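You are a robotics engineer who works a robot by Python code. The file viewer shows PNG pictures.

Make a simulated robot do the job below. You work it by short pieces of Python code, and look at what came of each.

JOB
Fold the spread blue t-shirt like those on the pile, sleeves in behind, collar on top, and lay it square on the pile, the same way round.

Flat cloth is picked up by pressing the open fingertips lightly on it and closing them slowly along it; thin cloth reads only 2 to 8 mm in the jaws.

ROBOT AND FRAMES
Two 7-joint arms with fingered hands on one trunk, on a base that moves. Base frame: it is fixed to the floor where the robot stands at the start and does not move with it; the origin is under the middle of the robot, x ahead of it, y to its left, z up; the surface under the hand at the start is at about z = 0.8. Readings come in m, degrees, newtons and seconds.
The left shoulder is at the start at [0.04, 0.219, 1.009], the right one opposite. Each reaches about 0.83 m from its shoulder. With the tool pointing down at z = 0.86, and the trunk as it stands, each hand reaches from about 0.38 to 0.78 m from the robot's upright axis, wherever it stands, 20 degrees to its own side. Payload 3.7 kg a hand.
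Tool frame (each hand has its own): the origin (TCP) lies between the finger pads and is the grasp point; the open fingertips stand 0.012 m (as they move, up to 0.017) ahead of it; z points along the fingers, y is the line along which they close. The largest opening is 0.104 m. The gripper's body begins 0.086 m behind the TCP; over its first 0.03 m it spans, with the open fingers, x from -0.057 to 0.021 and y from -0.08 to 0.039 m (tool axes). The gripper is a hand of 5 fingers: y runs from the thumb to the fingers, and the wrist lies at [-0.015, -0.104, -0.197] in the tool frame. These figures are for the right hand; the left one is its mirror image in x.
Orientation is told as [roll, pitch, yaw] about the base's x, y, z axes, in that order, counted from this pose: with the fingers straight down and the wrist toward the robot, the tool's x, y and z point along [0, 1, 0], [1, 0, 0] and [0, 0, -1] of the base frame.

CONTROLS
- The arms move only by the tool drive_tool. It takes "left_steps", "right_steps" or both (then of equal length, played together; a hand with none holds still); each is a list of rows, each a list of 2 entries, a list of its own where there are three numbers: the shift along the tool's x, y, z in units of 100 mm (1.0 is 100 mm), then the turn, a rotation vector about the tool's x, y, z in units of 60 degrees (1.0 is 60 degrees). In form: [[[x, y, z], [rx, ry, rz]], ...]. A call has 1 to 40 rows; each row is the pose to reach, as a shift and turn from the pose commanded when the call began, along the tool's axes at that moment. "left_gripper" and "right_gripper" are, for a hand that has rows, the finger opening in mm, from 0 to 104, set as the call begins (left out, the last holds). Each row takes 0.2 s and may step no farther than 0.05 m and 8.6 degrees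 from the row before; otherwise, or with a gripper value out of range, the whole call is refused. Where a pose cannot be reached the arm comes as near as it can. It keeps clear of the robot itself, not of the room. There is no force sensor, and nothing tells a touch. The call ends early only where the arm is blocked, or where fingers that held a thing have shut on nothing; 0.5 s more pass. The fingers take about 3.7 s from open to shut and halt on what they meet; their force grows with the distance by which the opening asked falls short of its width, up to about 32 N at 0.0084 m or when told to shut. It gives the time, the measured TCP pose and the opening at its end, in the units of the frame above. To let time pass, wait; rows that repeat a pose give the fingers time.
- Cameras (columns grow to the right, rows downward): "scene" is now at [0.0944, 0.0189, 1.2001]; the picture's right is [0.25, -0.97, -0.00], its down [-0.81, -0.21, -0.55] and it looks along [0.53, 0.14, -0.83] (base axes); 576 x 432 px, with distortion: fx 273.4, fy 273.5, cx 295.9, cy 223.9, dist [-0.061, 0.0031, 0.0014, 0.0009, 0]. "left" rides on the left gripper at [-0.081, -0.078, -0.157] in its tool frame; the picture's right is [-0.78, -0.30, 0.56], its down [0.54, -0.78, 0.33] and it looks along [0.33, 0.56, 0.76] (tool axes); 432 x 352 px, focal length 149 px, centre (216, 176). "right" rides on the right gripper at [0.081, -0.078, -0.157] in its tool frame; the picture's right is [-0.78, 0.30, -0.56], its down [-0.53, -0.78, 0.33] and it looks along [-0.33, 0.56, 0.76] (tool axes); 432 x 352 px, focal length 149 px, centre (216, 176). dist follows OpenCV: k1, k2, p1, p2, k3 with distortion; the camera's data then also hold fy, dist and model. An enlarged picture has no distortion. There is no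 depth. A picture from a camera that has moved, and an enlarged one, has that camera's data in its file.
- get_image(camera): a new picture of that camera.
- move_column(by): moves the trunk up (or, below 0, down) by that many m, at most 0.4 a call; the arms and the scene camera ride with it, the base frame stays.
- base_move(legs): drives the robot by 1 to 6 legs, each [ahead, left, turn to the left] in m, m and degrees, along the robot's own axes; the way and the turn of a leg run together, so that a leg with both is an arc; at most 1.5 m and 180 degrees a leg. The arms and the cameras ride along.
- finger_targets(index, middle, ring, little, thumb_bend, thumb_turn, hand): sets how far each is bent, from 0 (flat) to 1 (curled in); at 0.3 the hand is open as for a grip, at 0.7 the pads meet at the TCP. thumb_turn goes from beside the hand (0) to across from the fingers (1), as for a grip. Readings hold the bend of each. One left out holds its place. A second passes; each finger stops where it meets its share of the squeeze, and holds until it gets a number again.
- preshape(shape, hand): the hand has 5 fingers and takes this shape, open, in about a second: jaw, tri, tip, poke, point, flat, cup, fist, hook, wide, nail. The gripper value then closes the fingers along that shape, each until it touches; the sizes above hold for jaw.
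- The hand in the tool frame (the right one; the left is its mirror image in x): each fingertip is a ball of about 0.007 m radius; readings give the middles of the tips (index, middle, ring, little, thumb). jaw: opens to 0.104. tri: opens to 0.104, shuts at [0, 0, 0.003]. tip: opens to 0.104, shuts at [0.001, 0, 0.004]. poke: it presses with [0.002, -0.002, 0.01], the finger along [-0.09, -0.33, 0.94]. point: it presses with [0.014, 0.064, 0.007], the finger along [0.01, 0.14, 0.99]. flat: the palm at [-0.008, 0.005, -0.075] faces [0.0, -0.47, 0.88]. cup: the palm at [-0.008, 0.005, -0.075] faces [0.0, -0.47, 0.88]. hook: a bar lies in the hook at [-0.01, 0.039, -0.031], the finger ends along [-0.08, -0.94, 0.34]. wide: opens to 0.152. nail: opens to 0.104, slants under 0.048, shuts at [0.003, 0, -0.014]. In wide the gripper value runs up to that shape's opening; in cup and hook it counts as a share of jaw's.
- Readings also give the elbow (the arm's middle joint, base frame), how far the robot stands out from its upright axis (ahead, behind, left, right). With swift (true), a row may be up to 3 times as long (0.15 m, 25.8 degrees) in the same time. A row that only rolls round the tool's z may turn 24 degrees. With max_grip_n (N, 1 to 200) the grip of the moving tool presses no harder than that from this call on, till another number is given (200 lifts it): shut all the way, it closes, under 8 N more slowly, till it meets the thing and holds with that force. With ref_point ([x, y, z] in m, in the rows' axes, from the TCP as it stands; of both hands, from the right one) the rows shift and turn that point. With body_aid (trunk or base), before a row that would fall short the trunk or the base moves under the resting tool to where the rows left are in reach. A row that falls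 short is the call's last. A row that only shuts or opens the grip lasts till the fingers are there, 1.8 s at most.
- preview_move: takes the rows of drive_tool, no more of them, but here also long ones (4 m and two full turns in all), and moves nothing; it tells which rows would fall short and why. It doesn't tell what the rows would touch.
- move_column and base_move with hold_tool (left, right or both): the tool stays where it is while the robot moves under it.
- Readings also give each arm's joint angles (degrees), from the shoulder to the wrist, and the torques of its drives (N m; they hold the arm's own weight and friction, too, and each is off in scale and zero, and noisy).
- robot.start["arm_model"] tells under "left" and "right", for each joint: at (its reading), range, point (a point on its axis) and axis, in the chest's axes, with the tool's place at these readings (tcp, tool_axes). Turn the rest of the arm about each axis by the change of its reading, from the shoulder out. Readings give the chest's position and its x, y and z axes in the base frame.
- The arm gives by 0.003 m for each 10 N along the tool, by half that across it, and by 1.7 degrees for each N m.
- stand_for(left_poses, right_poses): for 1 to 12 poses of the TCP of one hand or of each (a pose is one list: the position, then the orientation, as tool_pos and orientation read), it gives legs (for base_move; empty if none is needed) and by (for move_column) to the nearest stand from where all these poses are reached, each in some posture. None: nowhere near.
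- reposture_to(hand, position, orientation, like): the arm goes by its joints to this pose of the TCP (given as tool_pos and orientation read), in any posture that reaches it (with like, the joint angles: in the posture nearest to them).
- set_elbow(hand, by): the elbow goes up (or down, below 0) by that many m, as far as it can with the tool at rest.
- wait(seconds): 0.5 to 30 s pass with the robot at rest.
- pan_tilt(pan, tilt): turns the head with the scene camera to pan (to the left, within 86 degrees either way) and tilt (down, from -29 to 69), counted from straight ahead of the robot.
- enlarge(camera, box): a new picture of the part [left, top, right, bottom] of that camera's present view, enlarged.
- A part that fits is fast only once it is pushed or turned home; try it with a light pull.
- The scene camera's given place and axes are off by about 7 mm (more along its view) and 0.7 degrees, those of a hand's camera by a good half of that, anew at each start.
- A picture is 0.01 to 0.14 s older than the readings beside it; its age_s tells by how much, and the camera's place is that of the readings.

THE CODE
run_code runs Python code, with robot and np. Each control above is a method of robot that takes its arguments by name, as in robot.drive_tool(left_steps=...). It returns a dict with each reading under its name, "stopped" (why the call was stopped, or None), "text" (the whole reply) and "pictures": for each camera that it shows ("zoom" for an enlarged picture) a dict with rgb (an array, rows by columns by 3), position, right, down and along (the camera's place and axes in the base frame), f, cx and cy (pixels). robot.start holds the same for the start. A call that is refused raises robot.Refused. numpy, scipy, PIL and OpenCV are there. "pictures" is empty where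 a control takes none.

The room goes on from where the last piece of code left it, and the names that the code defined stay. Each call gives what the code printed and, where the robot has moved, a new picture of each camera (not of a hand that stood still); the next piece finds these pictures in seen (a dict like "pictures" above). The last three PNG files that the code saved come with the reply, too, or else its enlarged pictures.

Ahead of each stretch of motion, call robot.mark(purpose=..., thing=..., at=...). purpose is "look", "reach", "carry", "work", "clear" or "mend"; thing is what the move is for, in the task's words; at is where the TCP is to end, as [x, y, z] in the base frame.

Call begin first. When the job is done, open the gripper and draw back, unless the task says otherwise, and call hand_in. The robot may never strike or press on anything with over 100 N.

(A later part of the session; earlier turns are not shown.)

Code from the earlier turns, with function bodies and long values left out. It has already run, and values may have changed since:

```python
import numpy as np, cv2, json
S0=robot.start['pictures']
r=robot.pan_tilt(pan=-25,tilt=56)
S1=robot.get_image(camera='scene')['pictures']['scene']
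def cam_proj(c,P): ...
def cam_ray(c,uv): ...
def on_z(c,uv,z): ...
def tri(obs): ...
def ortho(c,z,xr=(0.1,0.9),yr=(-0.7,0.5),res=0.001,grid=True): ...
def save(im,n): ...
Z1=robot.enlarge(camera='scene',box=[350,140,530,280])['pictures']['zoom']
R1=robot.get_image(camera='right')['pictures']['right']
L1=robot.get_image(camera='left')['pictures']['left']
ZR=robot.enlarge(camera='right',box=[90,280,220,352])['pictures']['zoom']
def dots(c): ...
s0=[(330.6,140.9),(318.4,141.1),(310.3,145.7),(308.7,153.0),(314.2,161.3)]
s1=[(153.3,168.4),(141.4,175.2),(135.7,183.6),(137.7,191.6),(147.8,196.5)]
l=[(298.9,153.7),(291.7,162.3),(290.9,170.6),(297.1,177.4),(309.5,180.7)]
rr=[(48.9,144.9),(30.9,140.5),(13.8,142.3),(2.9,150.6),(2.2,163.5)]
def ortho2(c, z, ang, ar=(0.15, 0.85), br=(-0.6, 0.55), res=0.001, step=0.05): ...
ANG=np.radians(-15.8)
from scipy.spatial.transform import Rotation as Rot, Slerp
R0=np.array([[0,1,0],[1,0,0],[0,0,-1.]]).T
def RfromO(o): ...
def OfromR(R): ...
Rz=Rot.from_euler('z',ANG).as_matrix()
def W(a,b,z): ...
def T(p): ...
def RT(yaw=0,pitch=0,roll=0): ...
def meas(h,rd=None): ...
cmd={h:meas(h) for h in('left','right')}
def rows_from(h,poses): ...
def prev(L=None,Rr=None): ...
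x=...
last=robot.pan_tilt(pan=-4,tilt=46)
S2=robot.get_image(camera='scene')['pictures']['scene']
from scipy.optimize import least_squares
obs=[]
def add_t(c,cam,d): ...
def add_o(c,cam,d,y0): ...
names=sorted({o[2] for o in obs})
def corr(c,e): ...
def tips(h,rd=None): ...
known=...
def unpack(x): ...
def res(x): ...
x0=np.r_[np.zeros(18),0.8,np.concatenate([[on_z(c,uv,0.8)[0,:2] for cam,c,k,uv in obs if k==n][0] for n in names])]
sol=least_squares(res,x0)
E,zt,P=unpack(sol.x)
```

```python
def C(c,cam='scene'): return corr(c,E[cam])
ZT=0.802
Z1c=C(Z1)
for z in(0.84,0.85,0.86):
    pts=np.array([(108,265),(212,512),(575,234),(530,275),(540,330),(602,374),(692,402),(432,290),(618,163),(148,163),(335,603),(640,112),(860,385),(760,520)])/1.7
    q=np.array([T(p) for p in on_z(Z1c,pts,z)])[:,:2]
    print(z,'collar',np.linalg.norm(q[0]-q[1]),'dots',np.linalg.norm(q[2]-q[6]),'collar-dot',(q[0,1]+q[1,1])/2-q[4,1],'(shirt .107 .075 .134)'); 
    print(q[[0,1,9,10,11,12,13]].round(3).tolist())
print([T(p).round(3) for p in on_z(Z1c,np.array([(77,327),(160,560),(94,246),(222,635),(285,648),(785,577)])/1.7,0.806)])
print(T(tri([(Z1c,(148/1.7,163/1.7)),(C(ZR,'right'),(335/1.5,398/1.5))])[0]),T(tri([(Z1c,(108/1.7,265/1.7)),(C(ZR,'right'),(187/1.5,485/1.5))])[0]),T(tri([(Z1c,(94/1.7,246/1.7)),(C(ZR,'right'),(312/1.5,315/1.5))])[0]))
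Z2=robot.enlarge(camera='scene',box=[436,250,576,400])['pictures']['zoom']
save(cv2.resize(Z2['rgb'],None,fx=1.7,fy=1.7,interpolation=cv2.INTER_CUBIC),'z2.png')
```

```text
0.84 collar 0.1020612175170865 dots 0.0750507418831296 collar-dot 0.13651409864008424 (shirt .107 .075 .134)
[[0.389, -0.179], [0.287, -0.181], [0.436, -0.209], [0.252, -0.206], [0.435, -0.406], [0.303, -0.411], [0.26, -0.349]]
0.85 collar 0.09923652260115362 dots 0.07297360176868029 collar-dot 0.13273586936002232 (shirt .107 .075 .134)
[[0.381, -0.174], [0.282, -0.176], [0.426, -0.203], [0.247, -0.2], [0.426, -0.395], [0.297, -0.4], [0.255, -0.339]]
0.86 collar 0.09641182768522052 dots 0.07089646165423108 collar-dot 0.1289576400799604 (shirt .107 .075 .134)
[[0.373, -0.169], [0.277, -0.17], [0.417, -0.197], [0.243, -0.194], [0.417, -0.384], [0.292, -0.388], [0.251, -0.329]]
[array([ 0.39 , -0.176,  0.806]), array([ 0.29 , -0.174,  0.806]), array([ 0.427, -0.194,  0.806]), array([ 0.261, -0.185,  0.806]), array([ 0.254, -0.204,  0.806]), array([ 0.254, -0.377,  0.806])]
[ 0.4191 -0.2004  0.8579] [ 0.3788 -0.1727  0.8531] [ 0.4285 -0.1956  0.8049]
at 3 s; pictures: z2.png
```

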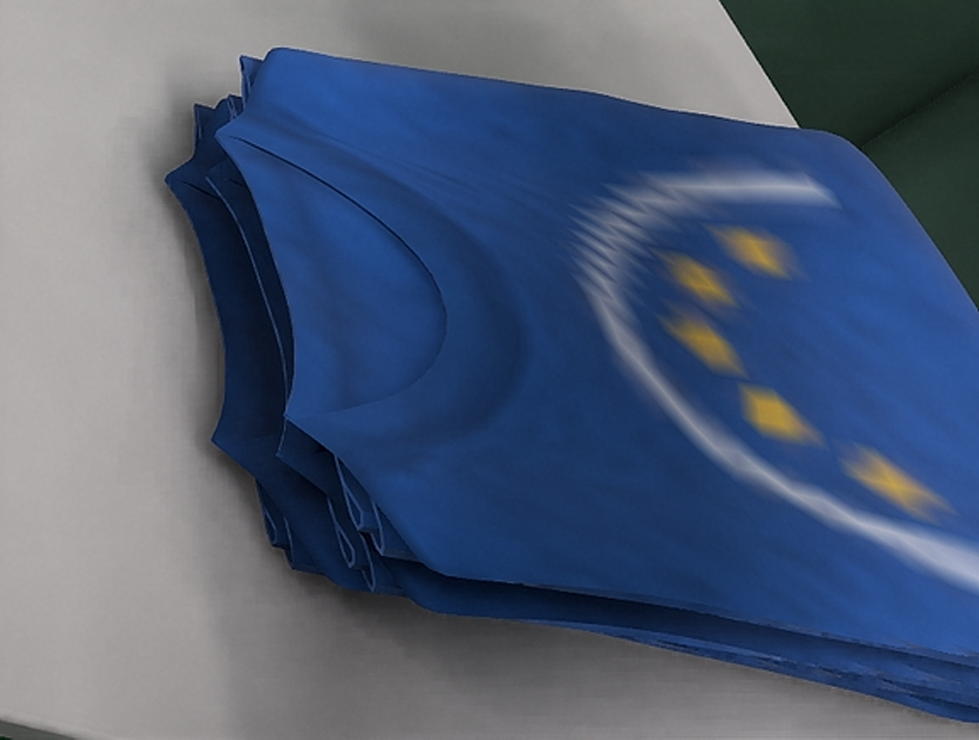

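```python
from scipy.interpolate import CubicSpline, PchipInterpolator
def path(h,way,n,ease=True):
    """smooth path from the commanded pose through waypoints [(p,R)], n rows"""
    Ps=np.array([cmd[h][0]]+[w[0] for w in way]); Rs=Rot.from_matrix(np.array([cmd[h][1]]+[w[1] for w in way]))
    d=np.linalg.norm(np.diff(Ps,axis=0),axis=1)+0.2*np.array([(Rs[i].inv()*Rs[i+1]).magnitude() for i in range(len(way))])+1e-6
    s=np.r_[0,np.cumsum(d)]/d.sum(); s[-1]=1
    t=np.arange(1,n+1)/n
    if ease: t=0.5*t+0.5*(3*t**2-2*t**3)
    t=np.clip(t,0,1)
    return list(zip(PchipInterpolator(s,Ps)(t),Slerp(s,Rs)(t).as_matrix()))
def report(rd=None):
    rd=rd or last
    print('t',rd['time_s'],'stopped',rd['stopped'],[ (k,v) for k,v in rd.items() if 'short' in k or 'block' in k])
    for h in('left','right'):
        p,R=meas(h,rd)
        print(h,'tcp',T(p),'err',T(p-cmd[h][0]),'ori',OfromR(Rz.T@R).round(1),'w',rd[h+'_grip_width'],'tipz',tips(h,rd)[:,2],'\n   tq',rd[h+'_joint torques'],'q',rd[h+'_joint angles'])
def go(L=None,Rr=None,lg=None,rg=None,quiet=False,**kw):
    global last
    if L: kw['left_steps']=rows_from('left',L)
    if Rr: kw['right_steps']=rows_from('right',Rr)
    if lg is not None: kw['left_gripper']=lg
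    if rg is not None: kw['right_gripper']=rg
    last=robot.drive_tool(**kw)
    if L: cmd['left']=L[-1]
    if Rr: cmd['right']=Rr[-1]
    if not quiet: report()
    return last
AN=0.404; BL=0.338; BR=-0.034
robot.mark(purpose="reach",thing="blue t-shirt, near side",at=list(W(AN,BL,0.82)))
go(path('left',[(W(AN,BL,0.87),RT()),(W(AN,BL,0.832),RT())],12),path('right',[(W(AN,BR,0.87),RT()),(W(AN,BR,0.832),RT())],12),52,52)
print(last['left_fingertips'],last['right_fingertips'],last['chest position'])
def pics():
    return {k:C(robot.get_image(camera=k)['pictures'][k],k) for k in('scene','left','right')}
def zoom(cam,box,name,s=1.7):
    z=robot.enlarge(camera=cam,box=[int(v) for v in box])['pictures']['zoom']
    if name: save(cv2.resize(z['rgb'],None,fx=s,fy=s,interpolation=cv2.INTER_CUBIC),name)
    return C(z,cam)
```

```text
t 6.2 stopped None []
left tcp [0.4041 0.3376 0.8332] err [ 0.0001 -0.0004  0.0012] ori [-0.   0.1  0.1] w 0.0515 tipz [0.8291 0.8293 0.8324 0.8451 0.8306] 
   tq [16.59, 0.03, 8.67, -0.15, -0.26, 0.73, -0.05] q [90.0, 62.0, -85.3, 118.6, 66.8, -66.7, 45.4]
right tcp [ 0.404  -0.0342  0.8327] err [-0.     -0.0002  0.0007] ori [ 0.  -0.3  0.1] w 0.0515 tipz [0.8288 0.8293 0.8327 0.8454 0.8289] 
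   tq [9.32, 0.11, 6.06, 0.06, -0.77, 0.35, -0.03] q [100.4, 43.2, -95.3, 139.4, -118.5, 99.0, -70.1]
[[-0.0057, 0.0332, 0.004], [0.0104, 0.0327, 0.0038], [0.0275, 0.0339, 0.0007], [0.0429, 0.0354, -0.012], [-0.0001, -0.0344, 0.0027]] [[0.0056, 0.0333, 0.0041], [-0.0115, 0.0324, 0.0036], [-0.0268, 0.034, 0.0002], [-0.0422, 0.0362, -0.0125], [0.0001, -0.0341, 0.0036]] [0.0012, 0.0003, 1.0081]
at 6 s; pictures: scene, right, left
```

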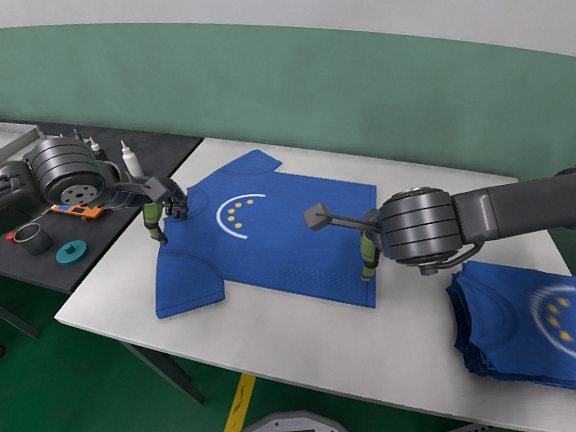

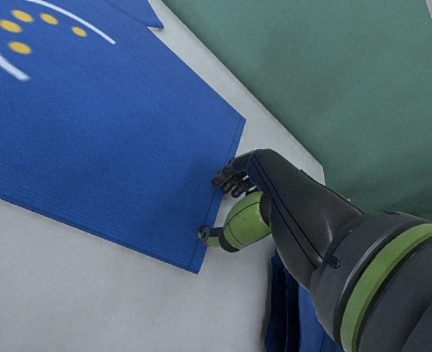

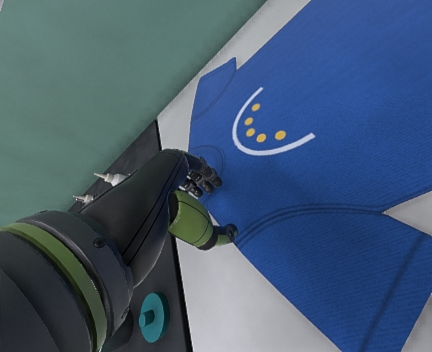

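```python
def markup(c,pts,s=1,col=(255,0,0)):
    im=cv2.resize(c['rgb'],None,fx=s,fy=s,interpolation=cv2.INTER_CUBIC).copy()
    for P_,cl in pts:
        for u in cam_proj(c,P_): cv2.circle(im,(int(u[0]*s),int(u[1]*s)),3,cl,-1)
    return im
def land(h,z=0.804):
    t=tips(h); g=t.copy(); g[:,2]=z; return [(t,(255,255,0)),(g,(255,0,0))]
feat=np.array([[*P[k],0.804] for k in P])
zl=zoom('left',[150,130,300,290],None); zr=zoom('right',[150,130,300,290],None)
save(np.hstack([markup(zl,land('left')+[(feat,(0,255,0))],1.6),markup(zr,land('right')+[(feat,(0,255,0))],1.6)]),'a.png')
P1=pics()
save(markup(P1['scene'],land('left')+land('right'),2.2),'b.png')
```

```text
at 6 s; pictures: a.png, b.png
```

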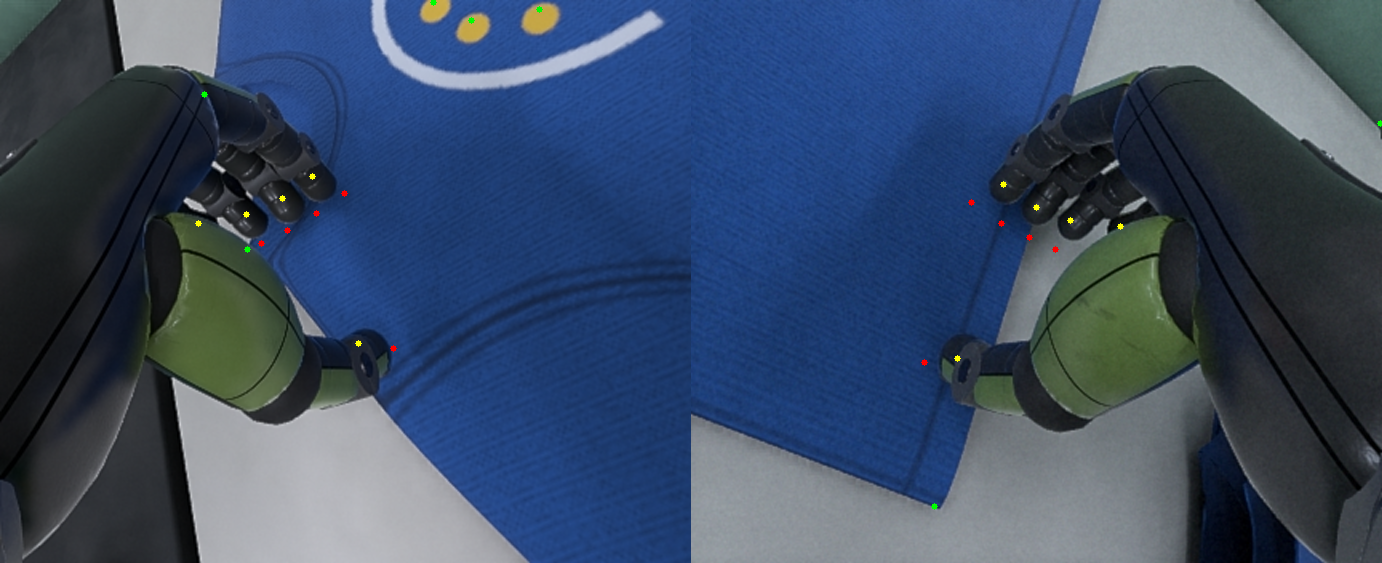

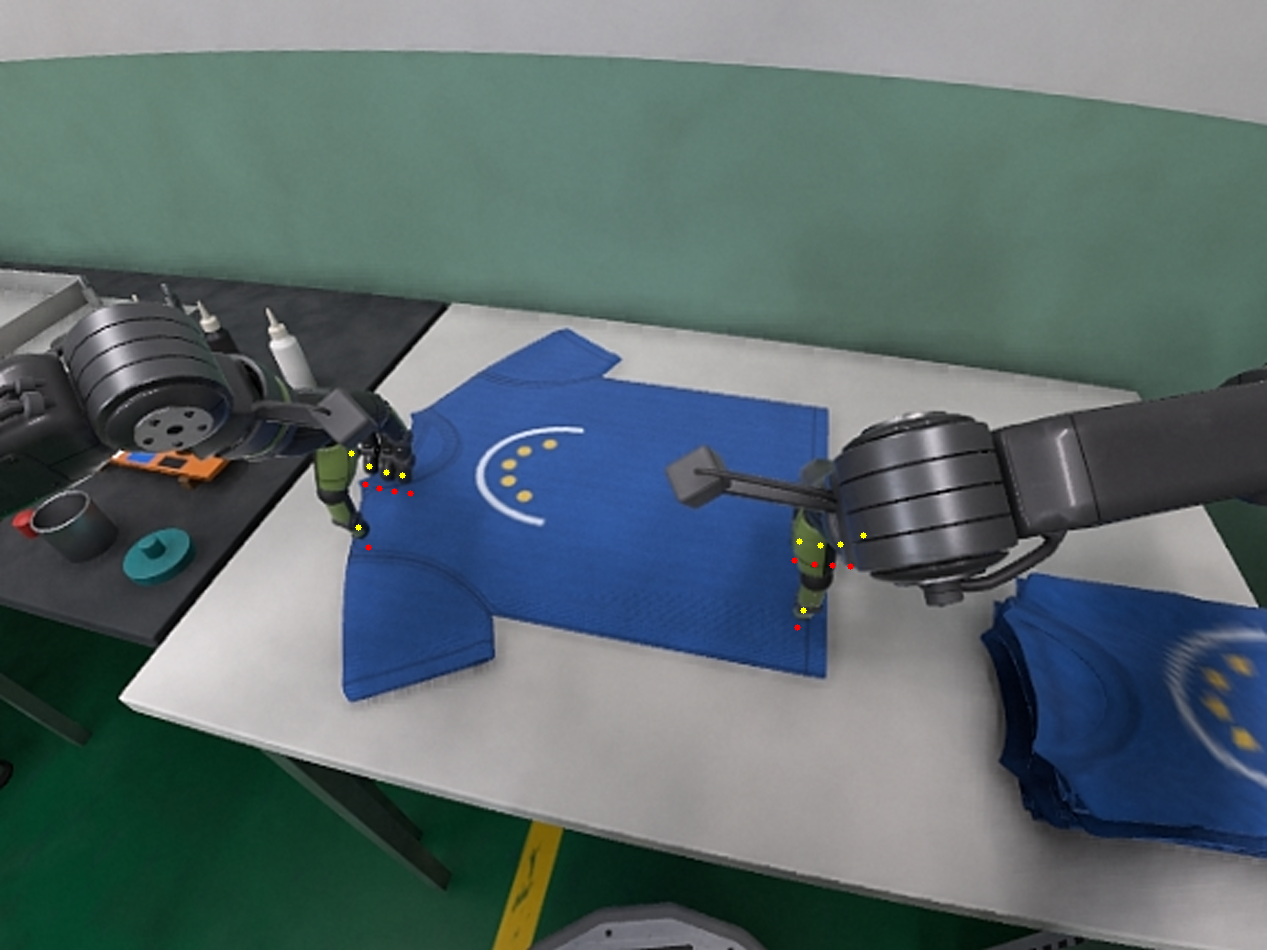

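```python
AM=robot.start['arm_model']
def fk(h,q):
    m=AM[h]; Rm=np.eye(3); t=np.zeros(3); pts=[];axs=[]
    for i in range(7):
        p=np.array(m['point'][i]); a=np.array(m['axis'][i]); a/=np.linalg.norm(a)
        pts.append(Rm@p+t); axs.append(Rm@a)
        Ri=Rot.from_rotvec(a*np.radians(q[i]-m['at'][i])).as_matrix()
        t=t+Rm@(p-Ri@p); Rm=Rm@Ri
    tcp=Rm@np.array(m['tcp'])+t; Rt=Rm@np.array(m['tool_axes']).T
    return tcp,Rt,np.array(pts),np.array(axs)
def force(h,ref,rd=None):
    rd=rd or last
    tcp,Rt,pts,axs=fk(h,rd[h+'_joint angles']); J=np.cross(axs,tcp-pts)
    d=np.array(rd[h+'_joint torques'])-np.array(ref[h+'_joint torques'])
    w=1/np.array([.4,.3,.3,.2,.05,.05,.04])
    return -T(np.linalg.lstsq(J*w[:,None],d*w,rcond=None)[0])
ref=last
go(path('left',[(W(AN,BL,0.8145),RT())],3),path('right',[(W(AN,BR,0.8145),RT())],3))
print(force('left',ref),force('right',ref))
print(last['left_fingertips'],last['right_fingertips'],last['chest position'])
```

```text
t 7.3 stopped None []
left tcp [0.4035 0.3378 0.8154] err [-0.0005 -0.0002  0.0009] ori [0.  0.2 0.1] w 0.0515 tipz [0.8113 0.8115 0.8146 0.8273 0.8128] 
   tq [15.55, 0.63, 8.6, 0.11, -0.39, 0.97, -0.01] q [87.7, 62.2, -86.2, 118.8, 64.2, -65.0, 46.2]
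right tcp [ 0.4037 -0.034   0.8156] err [-0.0003  0.      0.0011] ori [ 0.  -0.3  0.1] w 0.0515 tipz [0.8117 0.8122 0.8156 0.8283 0.8118] 
   tq [8.68, -0.56, 5.97, -0.33, -0.81, 0.43, 0.07] q [98.1, 43.0, -97.3, 139.6, -122.2, 98.4, -69.1]
[-1.6543  0.4067  1.0346] [-1.0357 -0.0891  1.297 ]
[[-0.0057, 0.0332, 0.004], [0.0104, 0.0327, 0.0038], [0.0275, 0.0339, 0.0007], [0.0429, 0.0354, -0.012], [-0.0001, -0.0344, 0.0027]] [[0.0056, 0.0333, 0.0041], [-0.0115, 0.0324, 0.0036], [-0.0268, 0.034, 0.0002], [-0.0422, 0.0362, -0.0125], [0.0001, -0.0341, 0.0036]] [0.0013, 0.0003, 1.0081]
at 7 s; pictures: scene, right, left
```

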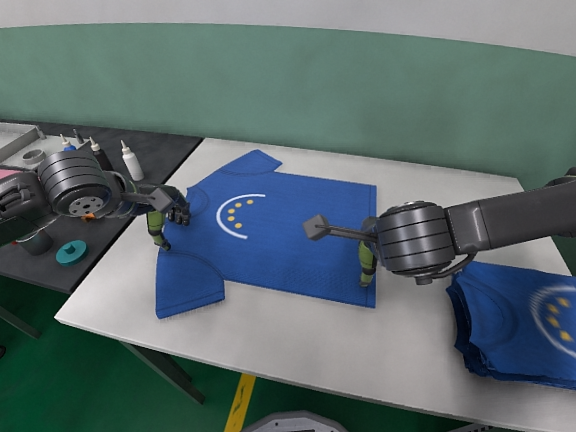

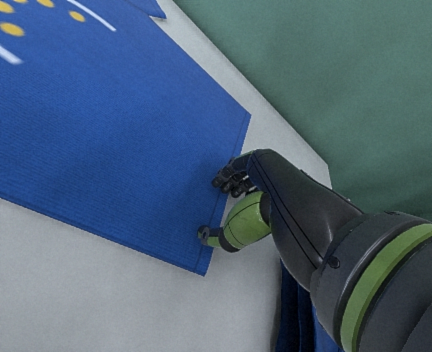

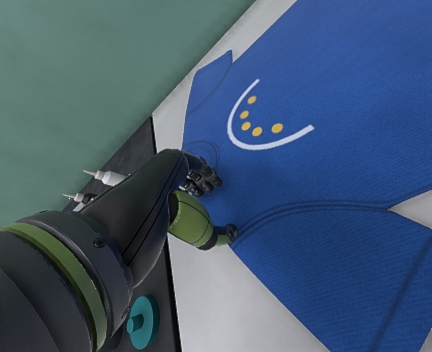

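```python
def still(h,n): return [cmd[h]]*n
def down_to_touch(ref,zmin,thr=3.5,step=0.0025):
    done={'left':False,'right':False}
    for it in range(6):
        mv={}
        for h in done:
            if not done[h] and cmd[h][0][2]-step>=zmin-1e-6: mv[h]=[(cmd[h][0]-[0,0,step],cmd[h][1])]
        if not mv: break
        go(mv.get('left'),mv.get('right'),quiet=True)
        for h in done:
            f=force(h,ref); e=meas(h)[0][2]-cmd[h][0][2]
            print(h,round(cmd[h][0][2],4),'err',round(e,4),'F',f.round(1),'tips',np.array(last[h+'_fingertips'])[[0,1,4],1:].ravel())
            if f[2]>thr or e>0.0028: done[h]=True
ref=last
down_to_touch(ref,0.806)
report()
```

```text
left 0.812 err 0.0013 F [ 0.9 -0.  -0.9] tips [ 0.0332  0.004   0.0327  0.0038 -0.0344  0.0027]
right 0.812 err 0.0022 F [ 1.2 -0.3  0.9] tips [ 0.0333  0.0041  0.0324  0.0036 -0.0341  0.0036]
left 0.8095 err 0.0026 F [ 2.  -0.6  0.7] tips [ 0.0332  0.004   0.0327  0.0038 -0.0344  0.0027]
right 0.8095 err 0.0043 F [ 1.  -0.7  4.9] tips [ 0.0333  0.0041  0.0324  0.0036 -0.0341  0.0036]
left 0.807 err 0.0047 F [ 1.4 -1.   5.6] tips [ 0.0332  0.004   0.0327  0.0038 -0.0344  0.0027]
right 0.8095 err 0.0048 F [ 1.1 -0.4  5.5] tips [ 0.0333  0.0041  0.0324  0.0036 -0.0332  0.0038]
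t 9.0 stopped None []
left tcp [0.4033 0.3377 0.8117] err [-0.0007 -0.0003  0.0047] ori [ 0.1 -0.3  0. ] w 0.0519 tipz [0.8079 0.8081 0.8112 0.824  0.8088] 
   tq [12.68, 1.11, 6.15, 0.19, -0.06, 0.16, -0.1] q [86.9, 62.4, -86.3, 119.1, 63.0, -64.1, 46.6]
right tcp [ 0.4034 -0.0337  0.8143] err [-0.0006  0.0003  0.0048] ori [ 0.1 -0.2 -0. ] w 0.0519 tipz [0.8103 0.8108 0.8142 0.8269 0.8104] 
   tq [7.07, 0.15, 3.92, 0.47, -0.12, 0.05, -0.1] q [97.8, 42.9, -97.4, 139.4, -122.5, 98.2, -69.0]
at 9 s; pictures: scene, left
```

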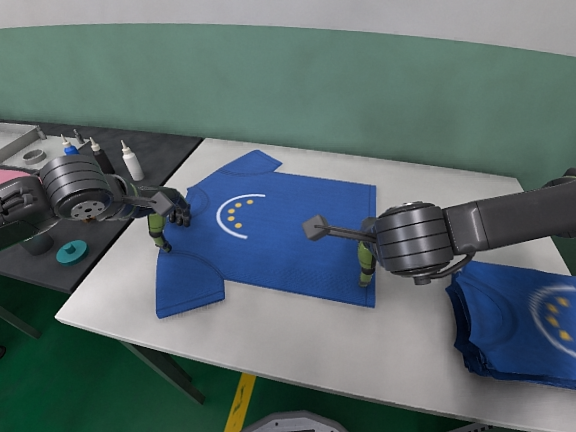

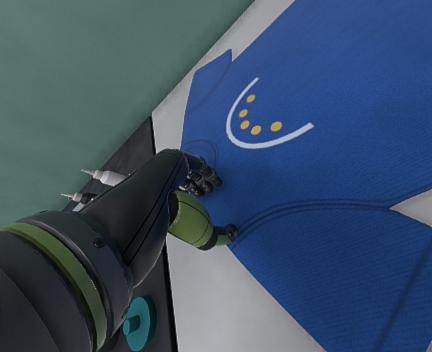

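```python
go(still('left',4),still('right',4),0,0)
if max(last['left_grip_width'],last['right_grip_width'])>0.012: go(still('left',3),still('right',3))
print(force('left',ref),force('right',ref))
print(last['left_fingertips'],last['right_fingertips'])
def handzoom(name='a.png',box=[140,120,300,290]):
    zl=zoom('left',box,None); zr=zoom('right',[432-box[2],box[1],432-box[0],box[3]],None)
    save(cv2.resize(np.hstack([zl['rgb'],zr['rgb']]),None,fx=1.6,fy=1.6,interpolation=cv2.INTER_CUBIC),name)
handzoom()
z=zoom('scene',[120,140,420,340],'b.png',2.2)
```

```text
t 12.3 stopped None []
left tcp [0.403  0.3366 0.8124] err [-0.001  -0.0014  0.0054] ori [ 0.  -0.3  0. ] w 0.0 tipz [0.8075 0.809  0.8129 0.824  0.808 ] 
   tq [12.35, 1.12, 5.62, -0.38, -0.12, 0.13, -0.09] q [87.0, 62.2, -86.3, 119.0, 63.2, -64.3, 46.6]
right tcp [ 0.4028 -0.0336  0.8146] err [-0.0012  0.0004  0.0051] ori [ 0.2 -0.3  0. ] w 0.0 tipz [0.8105 0.8106 0.8144 0.8269 0.81  ] 
   tq [7.01, -0.78, 3.03, -0.19, -0.29, 0.46, -0.1] q [97.8, 43.1, -97.4, 139.5, -122.5, 98.1, -69.0]
[ 0.1919 -1.2474  7.4755] [-1.1101  0.6238  7.0575]
[[-0.0061, 0.0063, 0.0049], [0.0121, 0.0052, 0.0034], [0.0284, 0.0, -0.0005], [0.0431, 0.0027, -0.0116], [-0.0005, -0.01, 0.0043]] [[0.007, 0.0031, 0.0041], [-0.0101, 0.0026, 0.004], [-0.0283, -0.0003, 0.0001], [-0.0412, 0.0026, -0.0124], [-0.0007, -0.0091, 0.0045]]
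at 12 s; pictures: scene, right, left, a.png, b.png
```

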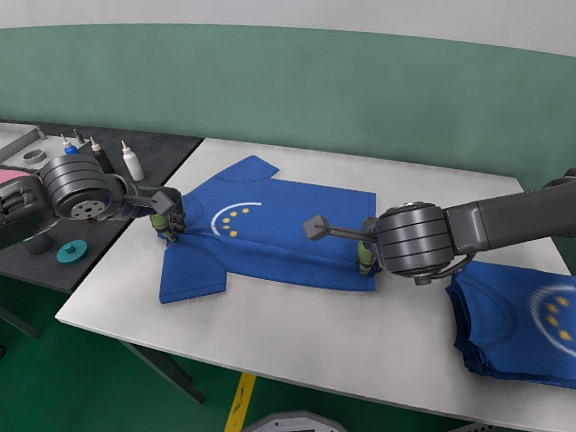

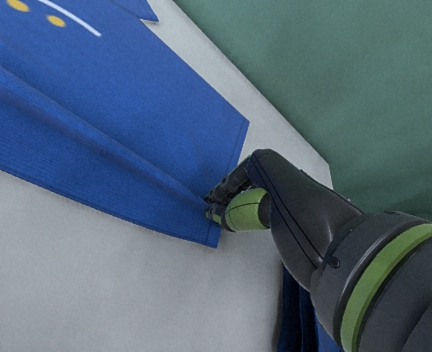

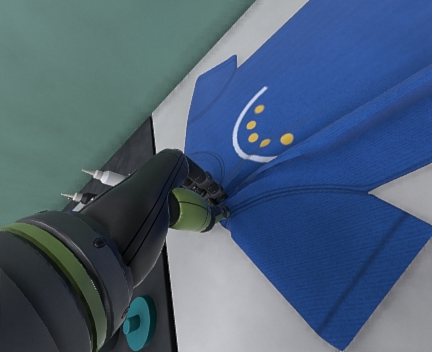

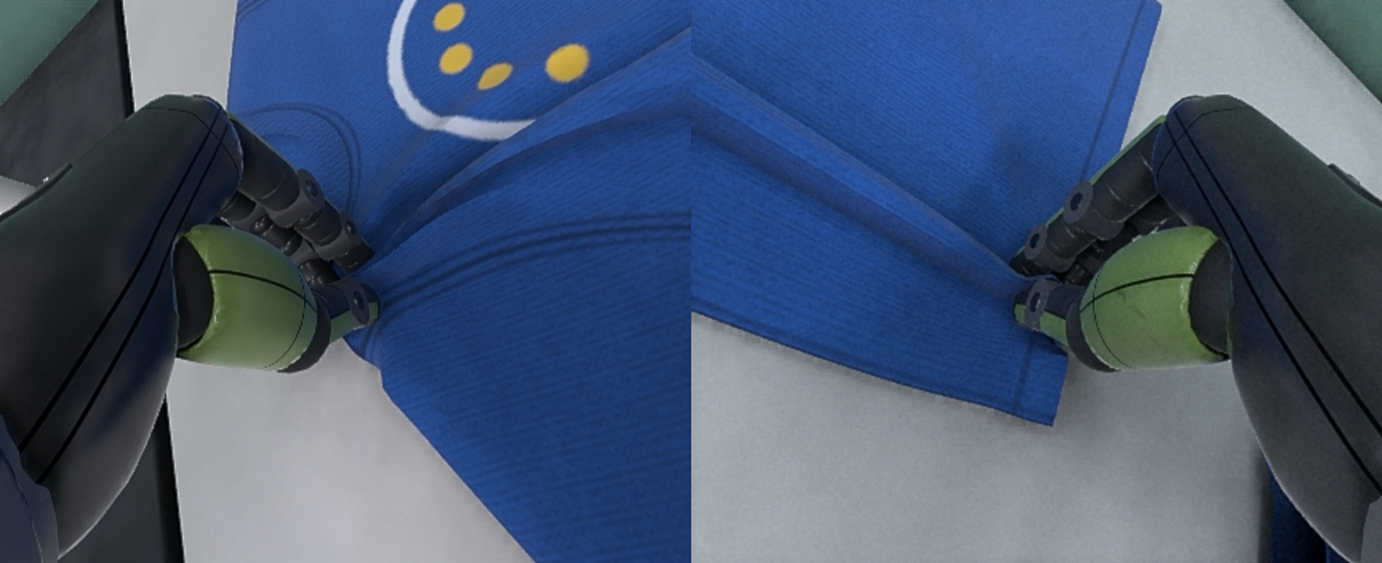

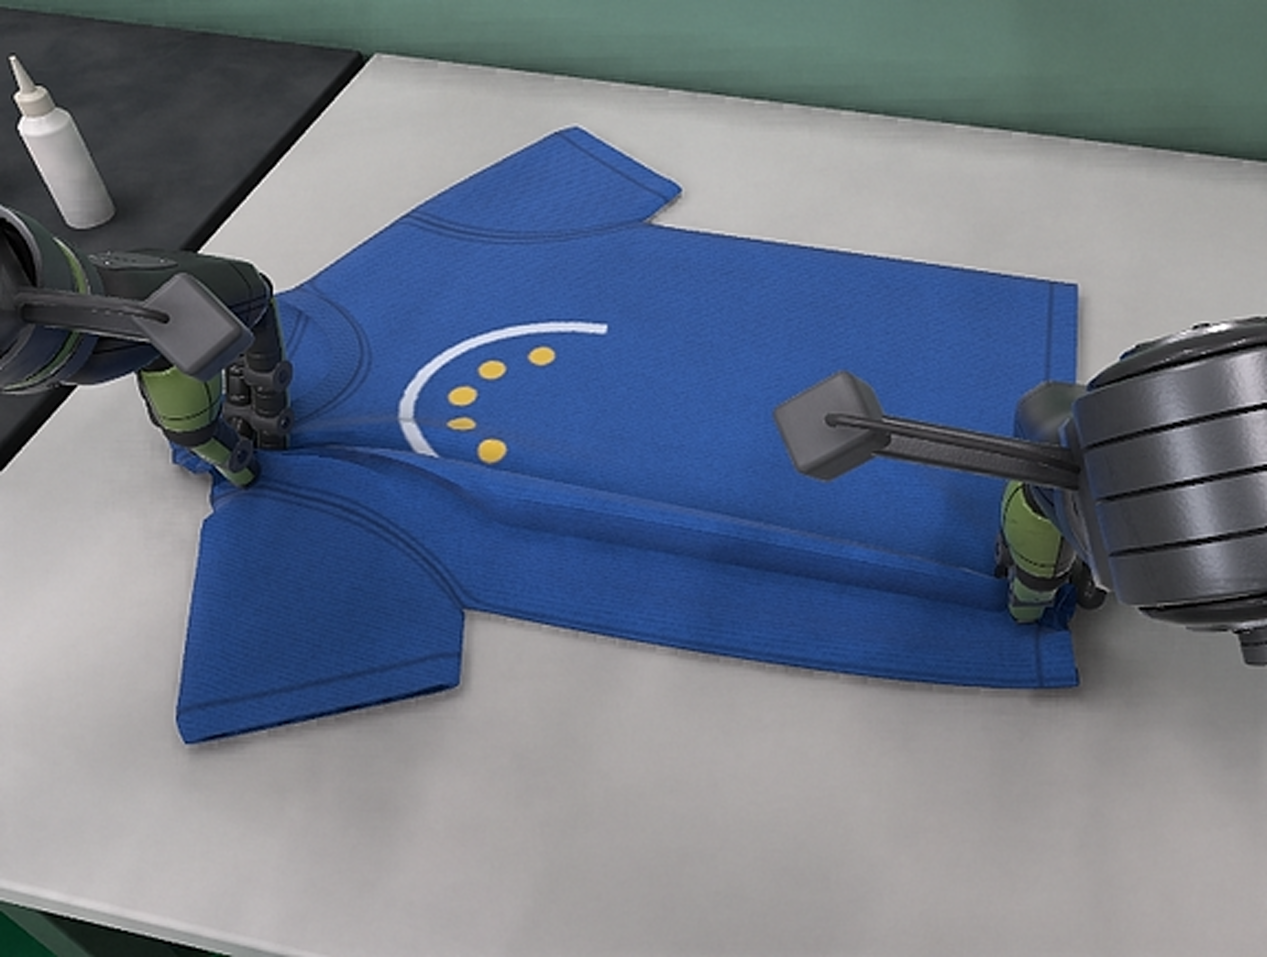

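```python
robot.mark(purpose="work",thing="blue t-shirt: fold near side and sleeve under",at=list(W(0.53,BL,0.99)))
go(path('left',[(W(AN+0.004,BL+0.001,0.835),RT()),(W(0.44,BL+0.003,0.895),RT())],7),path('right',[(W(AN+0.004,BR-0.001,0.835),RT()),(W(0.44,BR-0.003,0.895),RT())],7))
print(force('left',ref),force('right',ref))
handzoom()
z=zoom('scene',[120,120,420,340],'b.png',2.2)
```

```text
t 14.2 stopped None []
left tcp [0.4396 0.3399 0.897 ] err [-0.0004 -0.0011  0.002 ] ori [-0.1  0.   0.1] w 0.0 tipz [0.8921 0.8936 0.8975 0.9085 0.8937] 
   tq [18.35, 1.34, 8.97, -1.32, -0.58, 0.67, -0.05] q [96.4, 55.7, -81.7, 108.7, 74.9, -72.4, 39.6]
right tcp [ 0.4398 -0.0374  0.896 ] err [-0.0002 -0.0004  0.001 ] ori [ 0.1 -0.1  0.1] w 0.0 tipz [0.8913 0.892  0.8959 0.9083 0.8923] 
   tq [9.82, -1.32, 6.29, -1.34, -0.84, 0.61, -0.04] q [106.6, 45.8, -88.8, 131.1, -109.4, 98.6, -82.1]
[ 2.0412 -2.0608 -3.3881] [ 0.2491  0.8383 -1.5782]
at 15 s; pictures: scene, right, left, a.png, b.png
```

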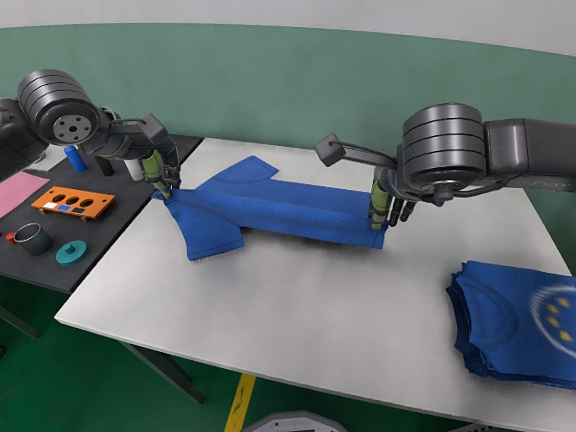

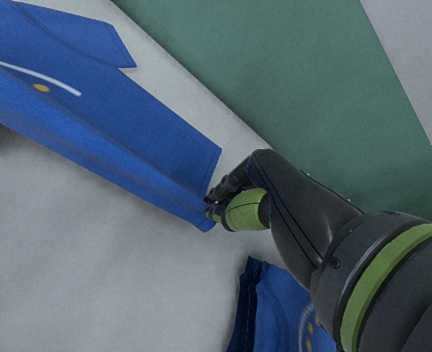

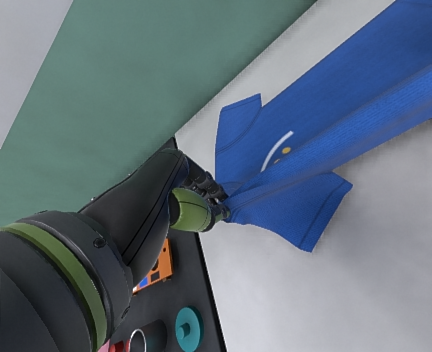

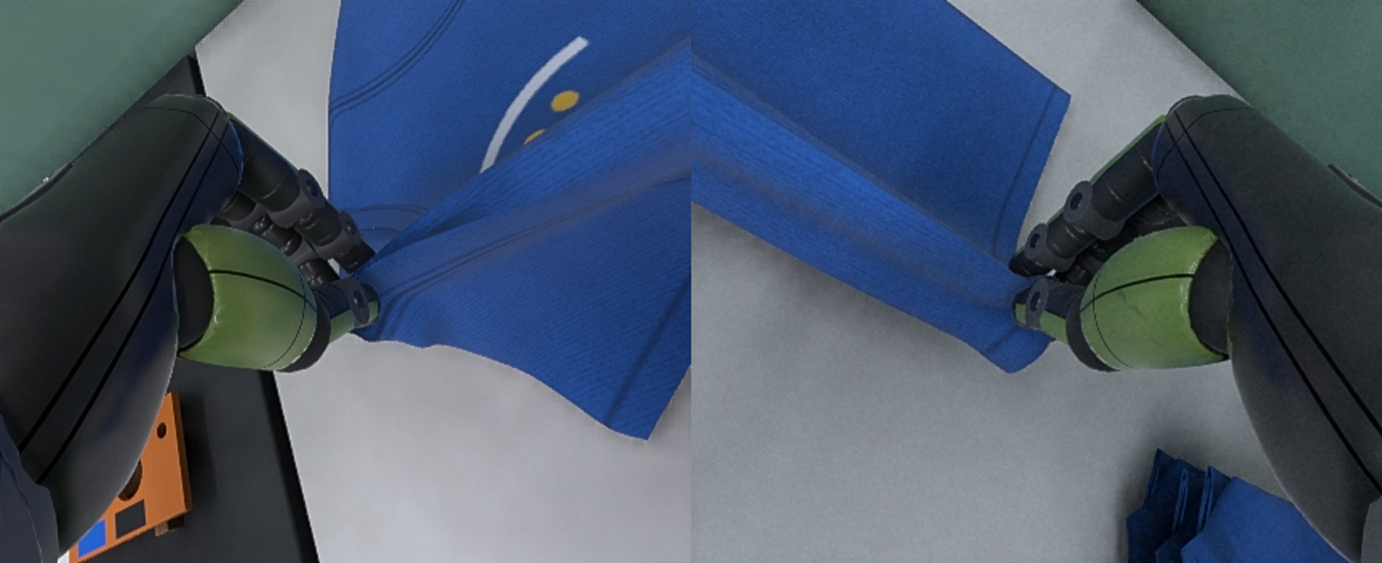

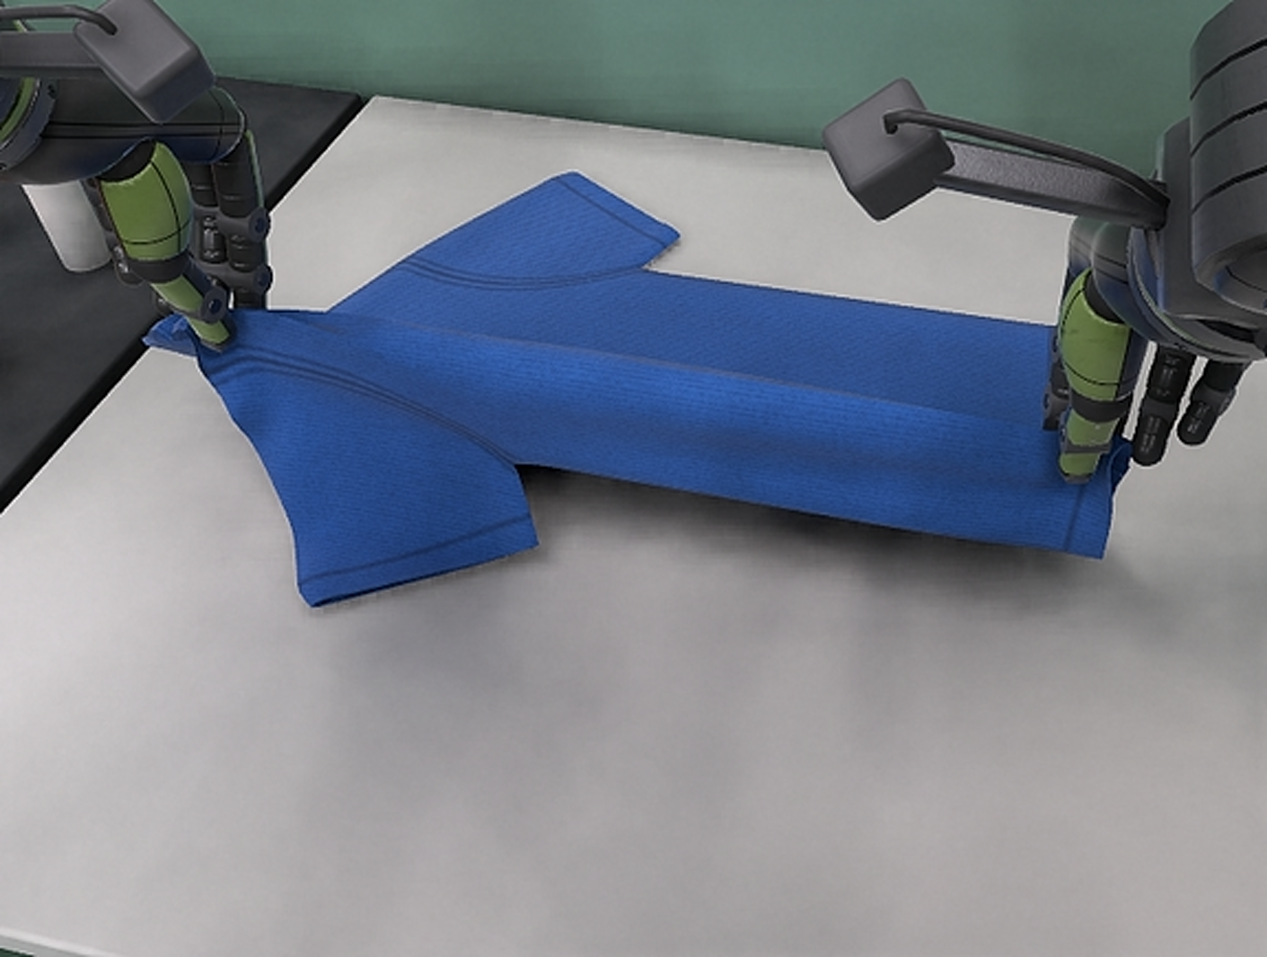

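```python
go(path('left',[(W(0.535,BL+0.004,0.975),RT())],7),path('right',[(W(0.535,BR-0.004,0.975),RT())],7))
handzoom(box=[120,100,380,330])
z=zoom('scene',[120,70,420,290],'b.png',2.2)
```

```text
t 16.3 stopped None []
left tcp [0.5348 0.3404 0.976 ] err [-0.0002 -0.0016  0.001 ] ori [0.  0.  0.1] w 0.0 tipz [0.9711 0.9726 0.9765 0.9876 0.9727] 
   tq [23.12, 0.92, 8.11, -0.73, -0.54, 0.91, -0.06] q [102.4, 37.8, -78.4, 79.0, 79.7, -77.3, 26.5]
right tcp [ 0.5351 -0.0386  0.9763] err [ 0.0001 -0.0006  0.0013] ori [0.2 0.  0.2] w 0.0 tipz [0.9716 0.9723 0.9761 0.9886 0.9726] 
   tq [11.61, -0.7, 6.51, -1.3, -1.11, 0.26, -0.01] q [112.1, 43.3, -86.4, 106.7, -105.6, 95.3, -103.9]
at 17 s; pictures: scene, right, left, a.png, b.png
```

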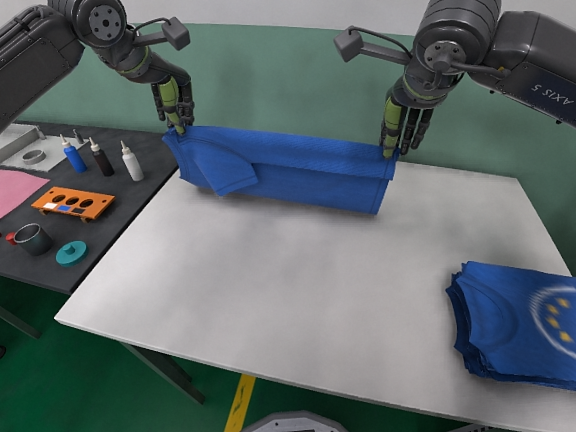

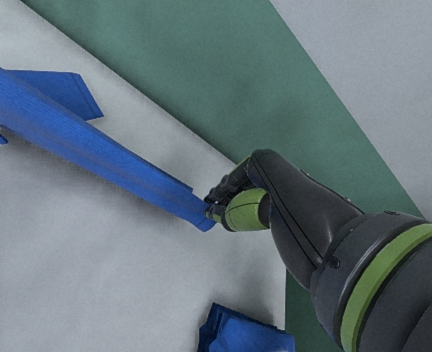

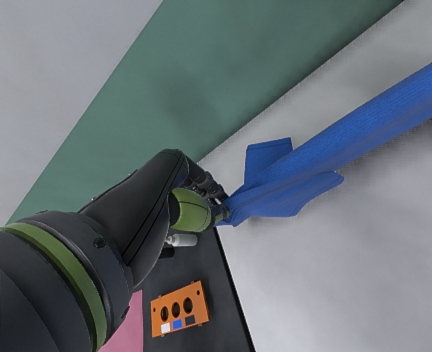

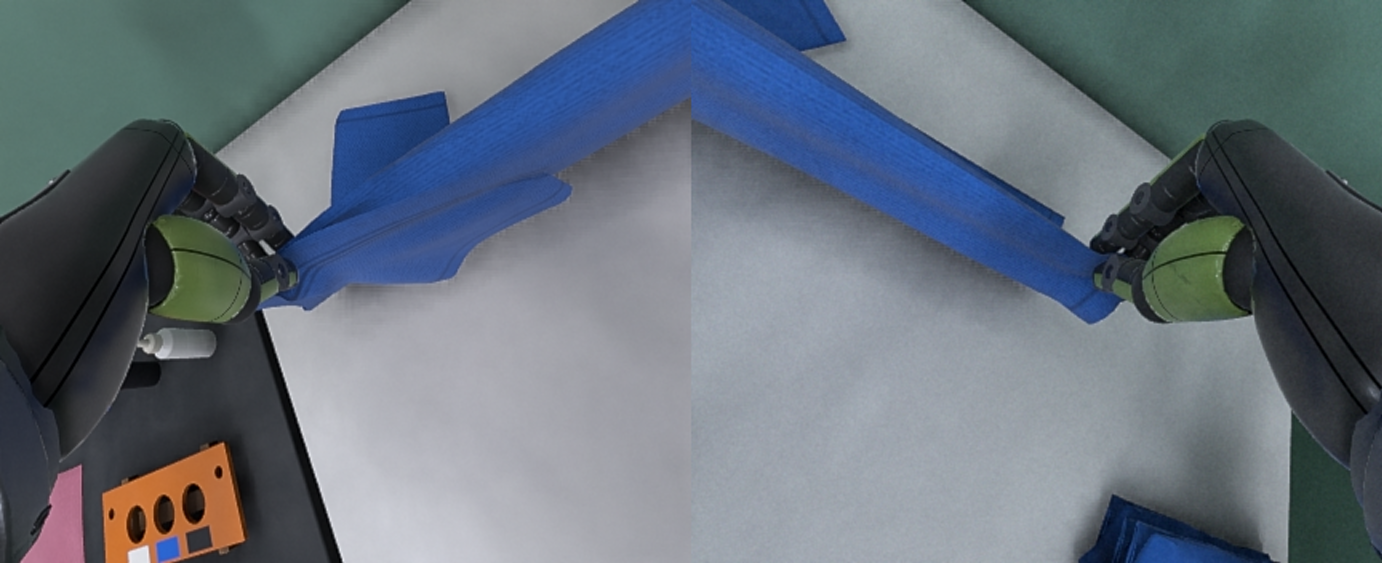

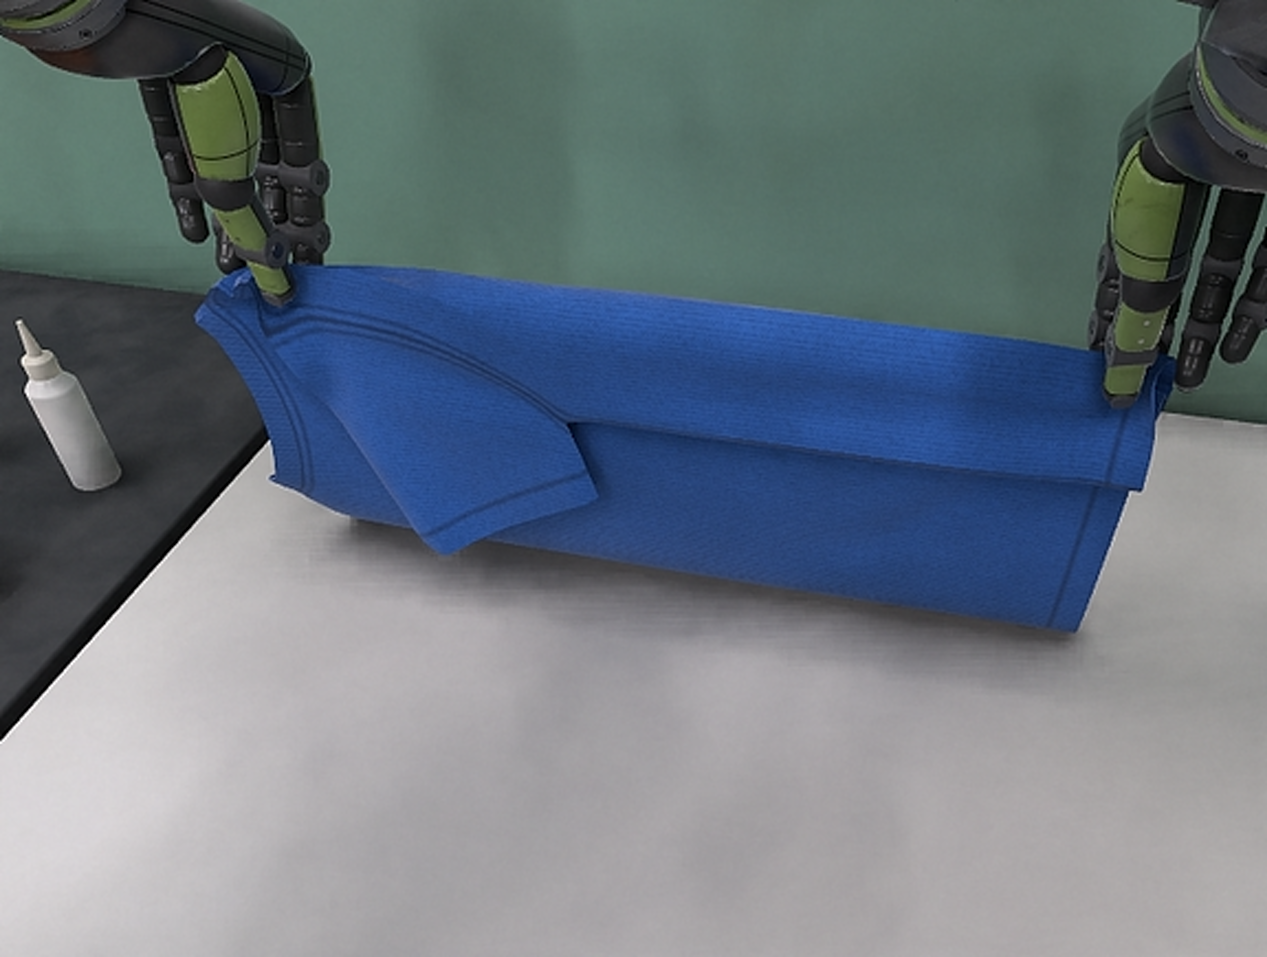

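```python
zs=zoom('scene',[120,70,420,290],None); zl=zoom('left',[120,100,380,330],None); zr=zoom('right',[52,100,312,330],None)
print(zs['rgb'].shape,zl['rgb'].shape)
wl=zl['rgb'].shape[1]
def sp(u,v): return (zs,np.array([u,v])/2.2)
def lp(u,v): return (zl,np.array([u,v])/1.6)
def rp(u,v): return (zr,np.array([u/1.6-wl,v/1.6]))
def tt(*o):
    p,e=tri(o); return T(p).round(3),e
print('tip',tt(sp(447,555),lp(456,276)))
print('cuff',tt(sp(598,497),lp(571,190)))
print('hem flap',tt(sp(1143,489),rp(1090,323)))
print('far tip',T(on_z(*lp(445,92),0.804)[0]),T(on_z(*lp(340,110),0.804)[0]),'far hem',T(on_z(*rp(1064,216),0.804)[0]))
```

```text
(435, 576, 3) (352, 432, 3)
tip (array([0.508, 0.276, 0.835]), [array([ 0.1, -0. ]), array([-0.1,  0.1])])
cuff (array([0.516, 0.194, 0.88 ]), [array([-2. ,  1.1]), array([ 1.1, -2.7])])
hem flap (array([ 0.511, -0.058,  0.933]), [array([ 1.3, -0.5]), array([-1.3, -0.3])])
far tip [0.6642 0.1939 0.804 ] [0.7217 0.2838 0.804 ] far hem [ 0.6296 -0.056   0.804 ]
at 18 s; pictures: 047_zoom.png, 048_zoom.png, 049_zoom.png
```

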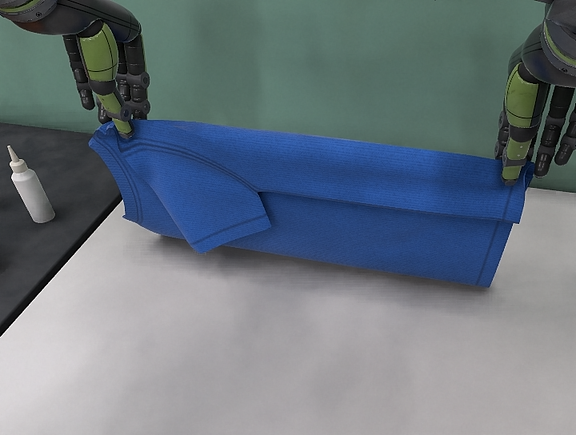

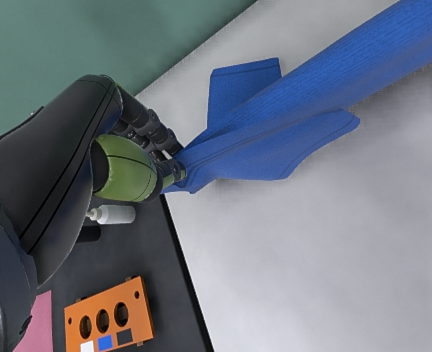

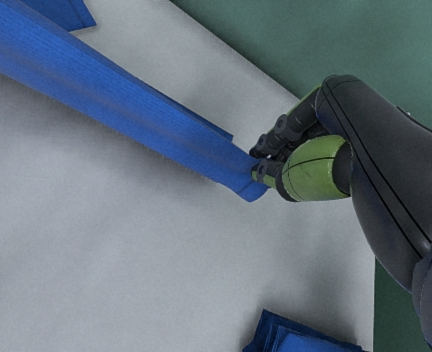

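```python
last=robot.base_move(legs=[[-0.069,0.010,-15.8]],hold_tool='both')
report(); print(last['robot x, y, heading'],last['chest position'],last['stands out'])
```

```text
t 21.1 stopped None []
left tcp [0.5332 0.3419 0.9759] err [-0.0018 -0.0001  0.0009] ori [-0.3  0.2 -0.1] w 0.0 tipz [0.971  0.9724 0.9763 0.9873 0.9726] 
   tq [21.22, -0.66, 8.37, -1.46, -0.5, 0.63, -0.14] q [104.1, 51.6, -80.3, 75.9, 78.5, -78.4, 24.2]
right tcp [ 0.534  -0.0376  0.9763] err [-0.001   0.0004  0.0013] ori [ 0.   0.  -0.3] w 0.0 tipz [0.9716 0.9723 0.9762 0.9887 0.9726] 
   tq [14.95, 1.26, 6.49, -1.11, -1.06, 0.02, -0.1] q [107.8, 16.2, -86.4, 73.3, -107.4, 83.1, -122.1]
[-0.0648, 0.0197, -15.9] [-0.065, 0.0196, 1.0082] [0.65, 0.42, 0.52, 0.36]
at 21 s; pictures: scene
```

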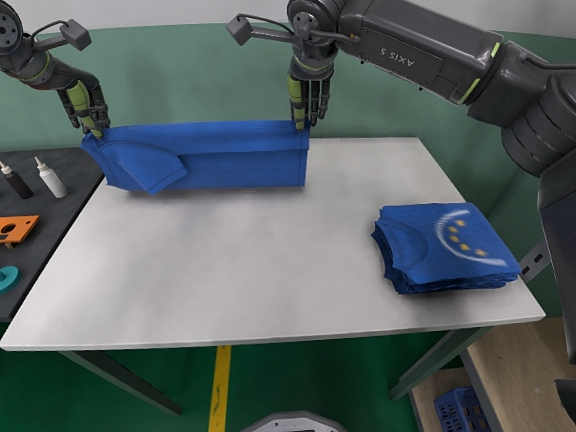

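```python
def sync():
    for h in cmd:
        p,R=meas(h); cmd[h]=(p-[0,0,0.001],R)
sync()
S3=C(robot.get_image(camera='scene')['pictures']['scene'])
Z3=zoom('scene',[360,180,540,315],'z3.png')
def lay(h,b): return [(W(0.52,b,0.94),RT(pitch=-12)),(W(0.47,b,0.895),RT(pitch=-30)),(W(0.43,b,0.858),RT(pitch=-38)),(W(0.39,b,0.838),RT(pitch=-38)),(W(0.36,b,0.824),RT(pitch=-30))]
x=prev(path('left',lay('left',BL+0.004),14),path('right',lay('right',BR-0.004),14)); print(x['text'])
```

```text
every row is in reach
left fingertips at the last pose, as now bent (base frame): [[0.446, 0.223, 0.824], [0.449, 0.24, 0.824], [0.447, 0.258, 0.825], [0.447, 0.273, 0.837], [0.434, 0.232, 0.817]]
right fingertips at the last pose, as now bent (base frame): [[0.343, -0.13, 0.823], [0.337, -0.147, 0.823], [0.328, -0.162, 0.825], [0.32, -0.174, 0.836], [0.331, -0.134, 0.817]]
at 21 s; pictures: scene, z3.png
```

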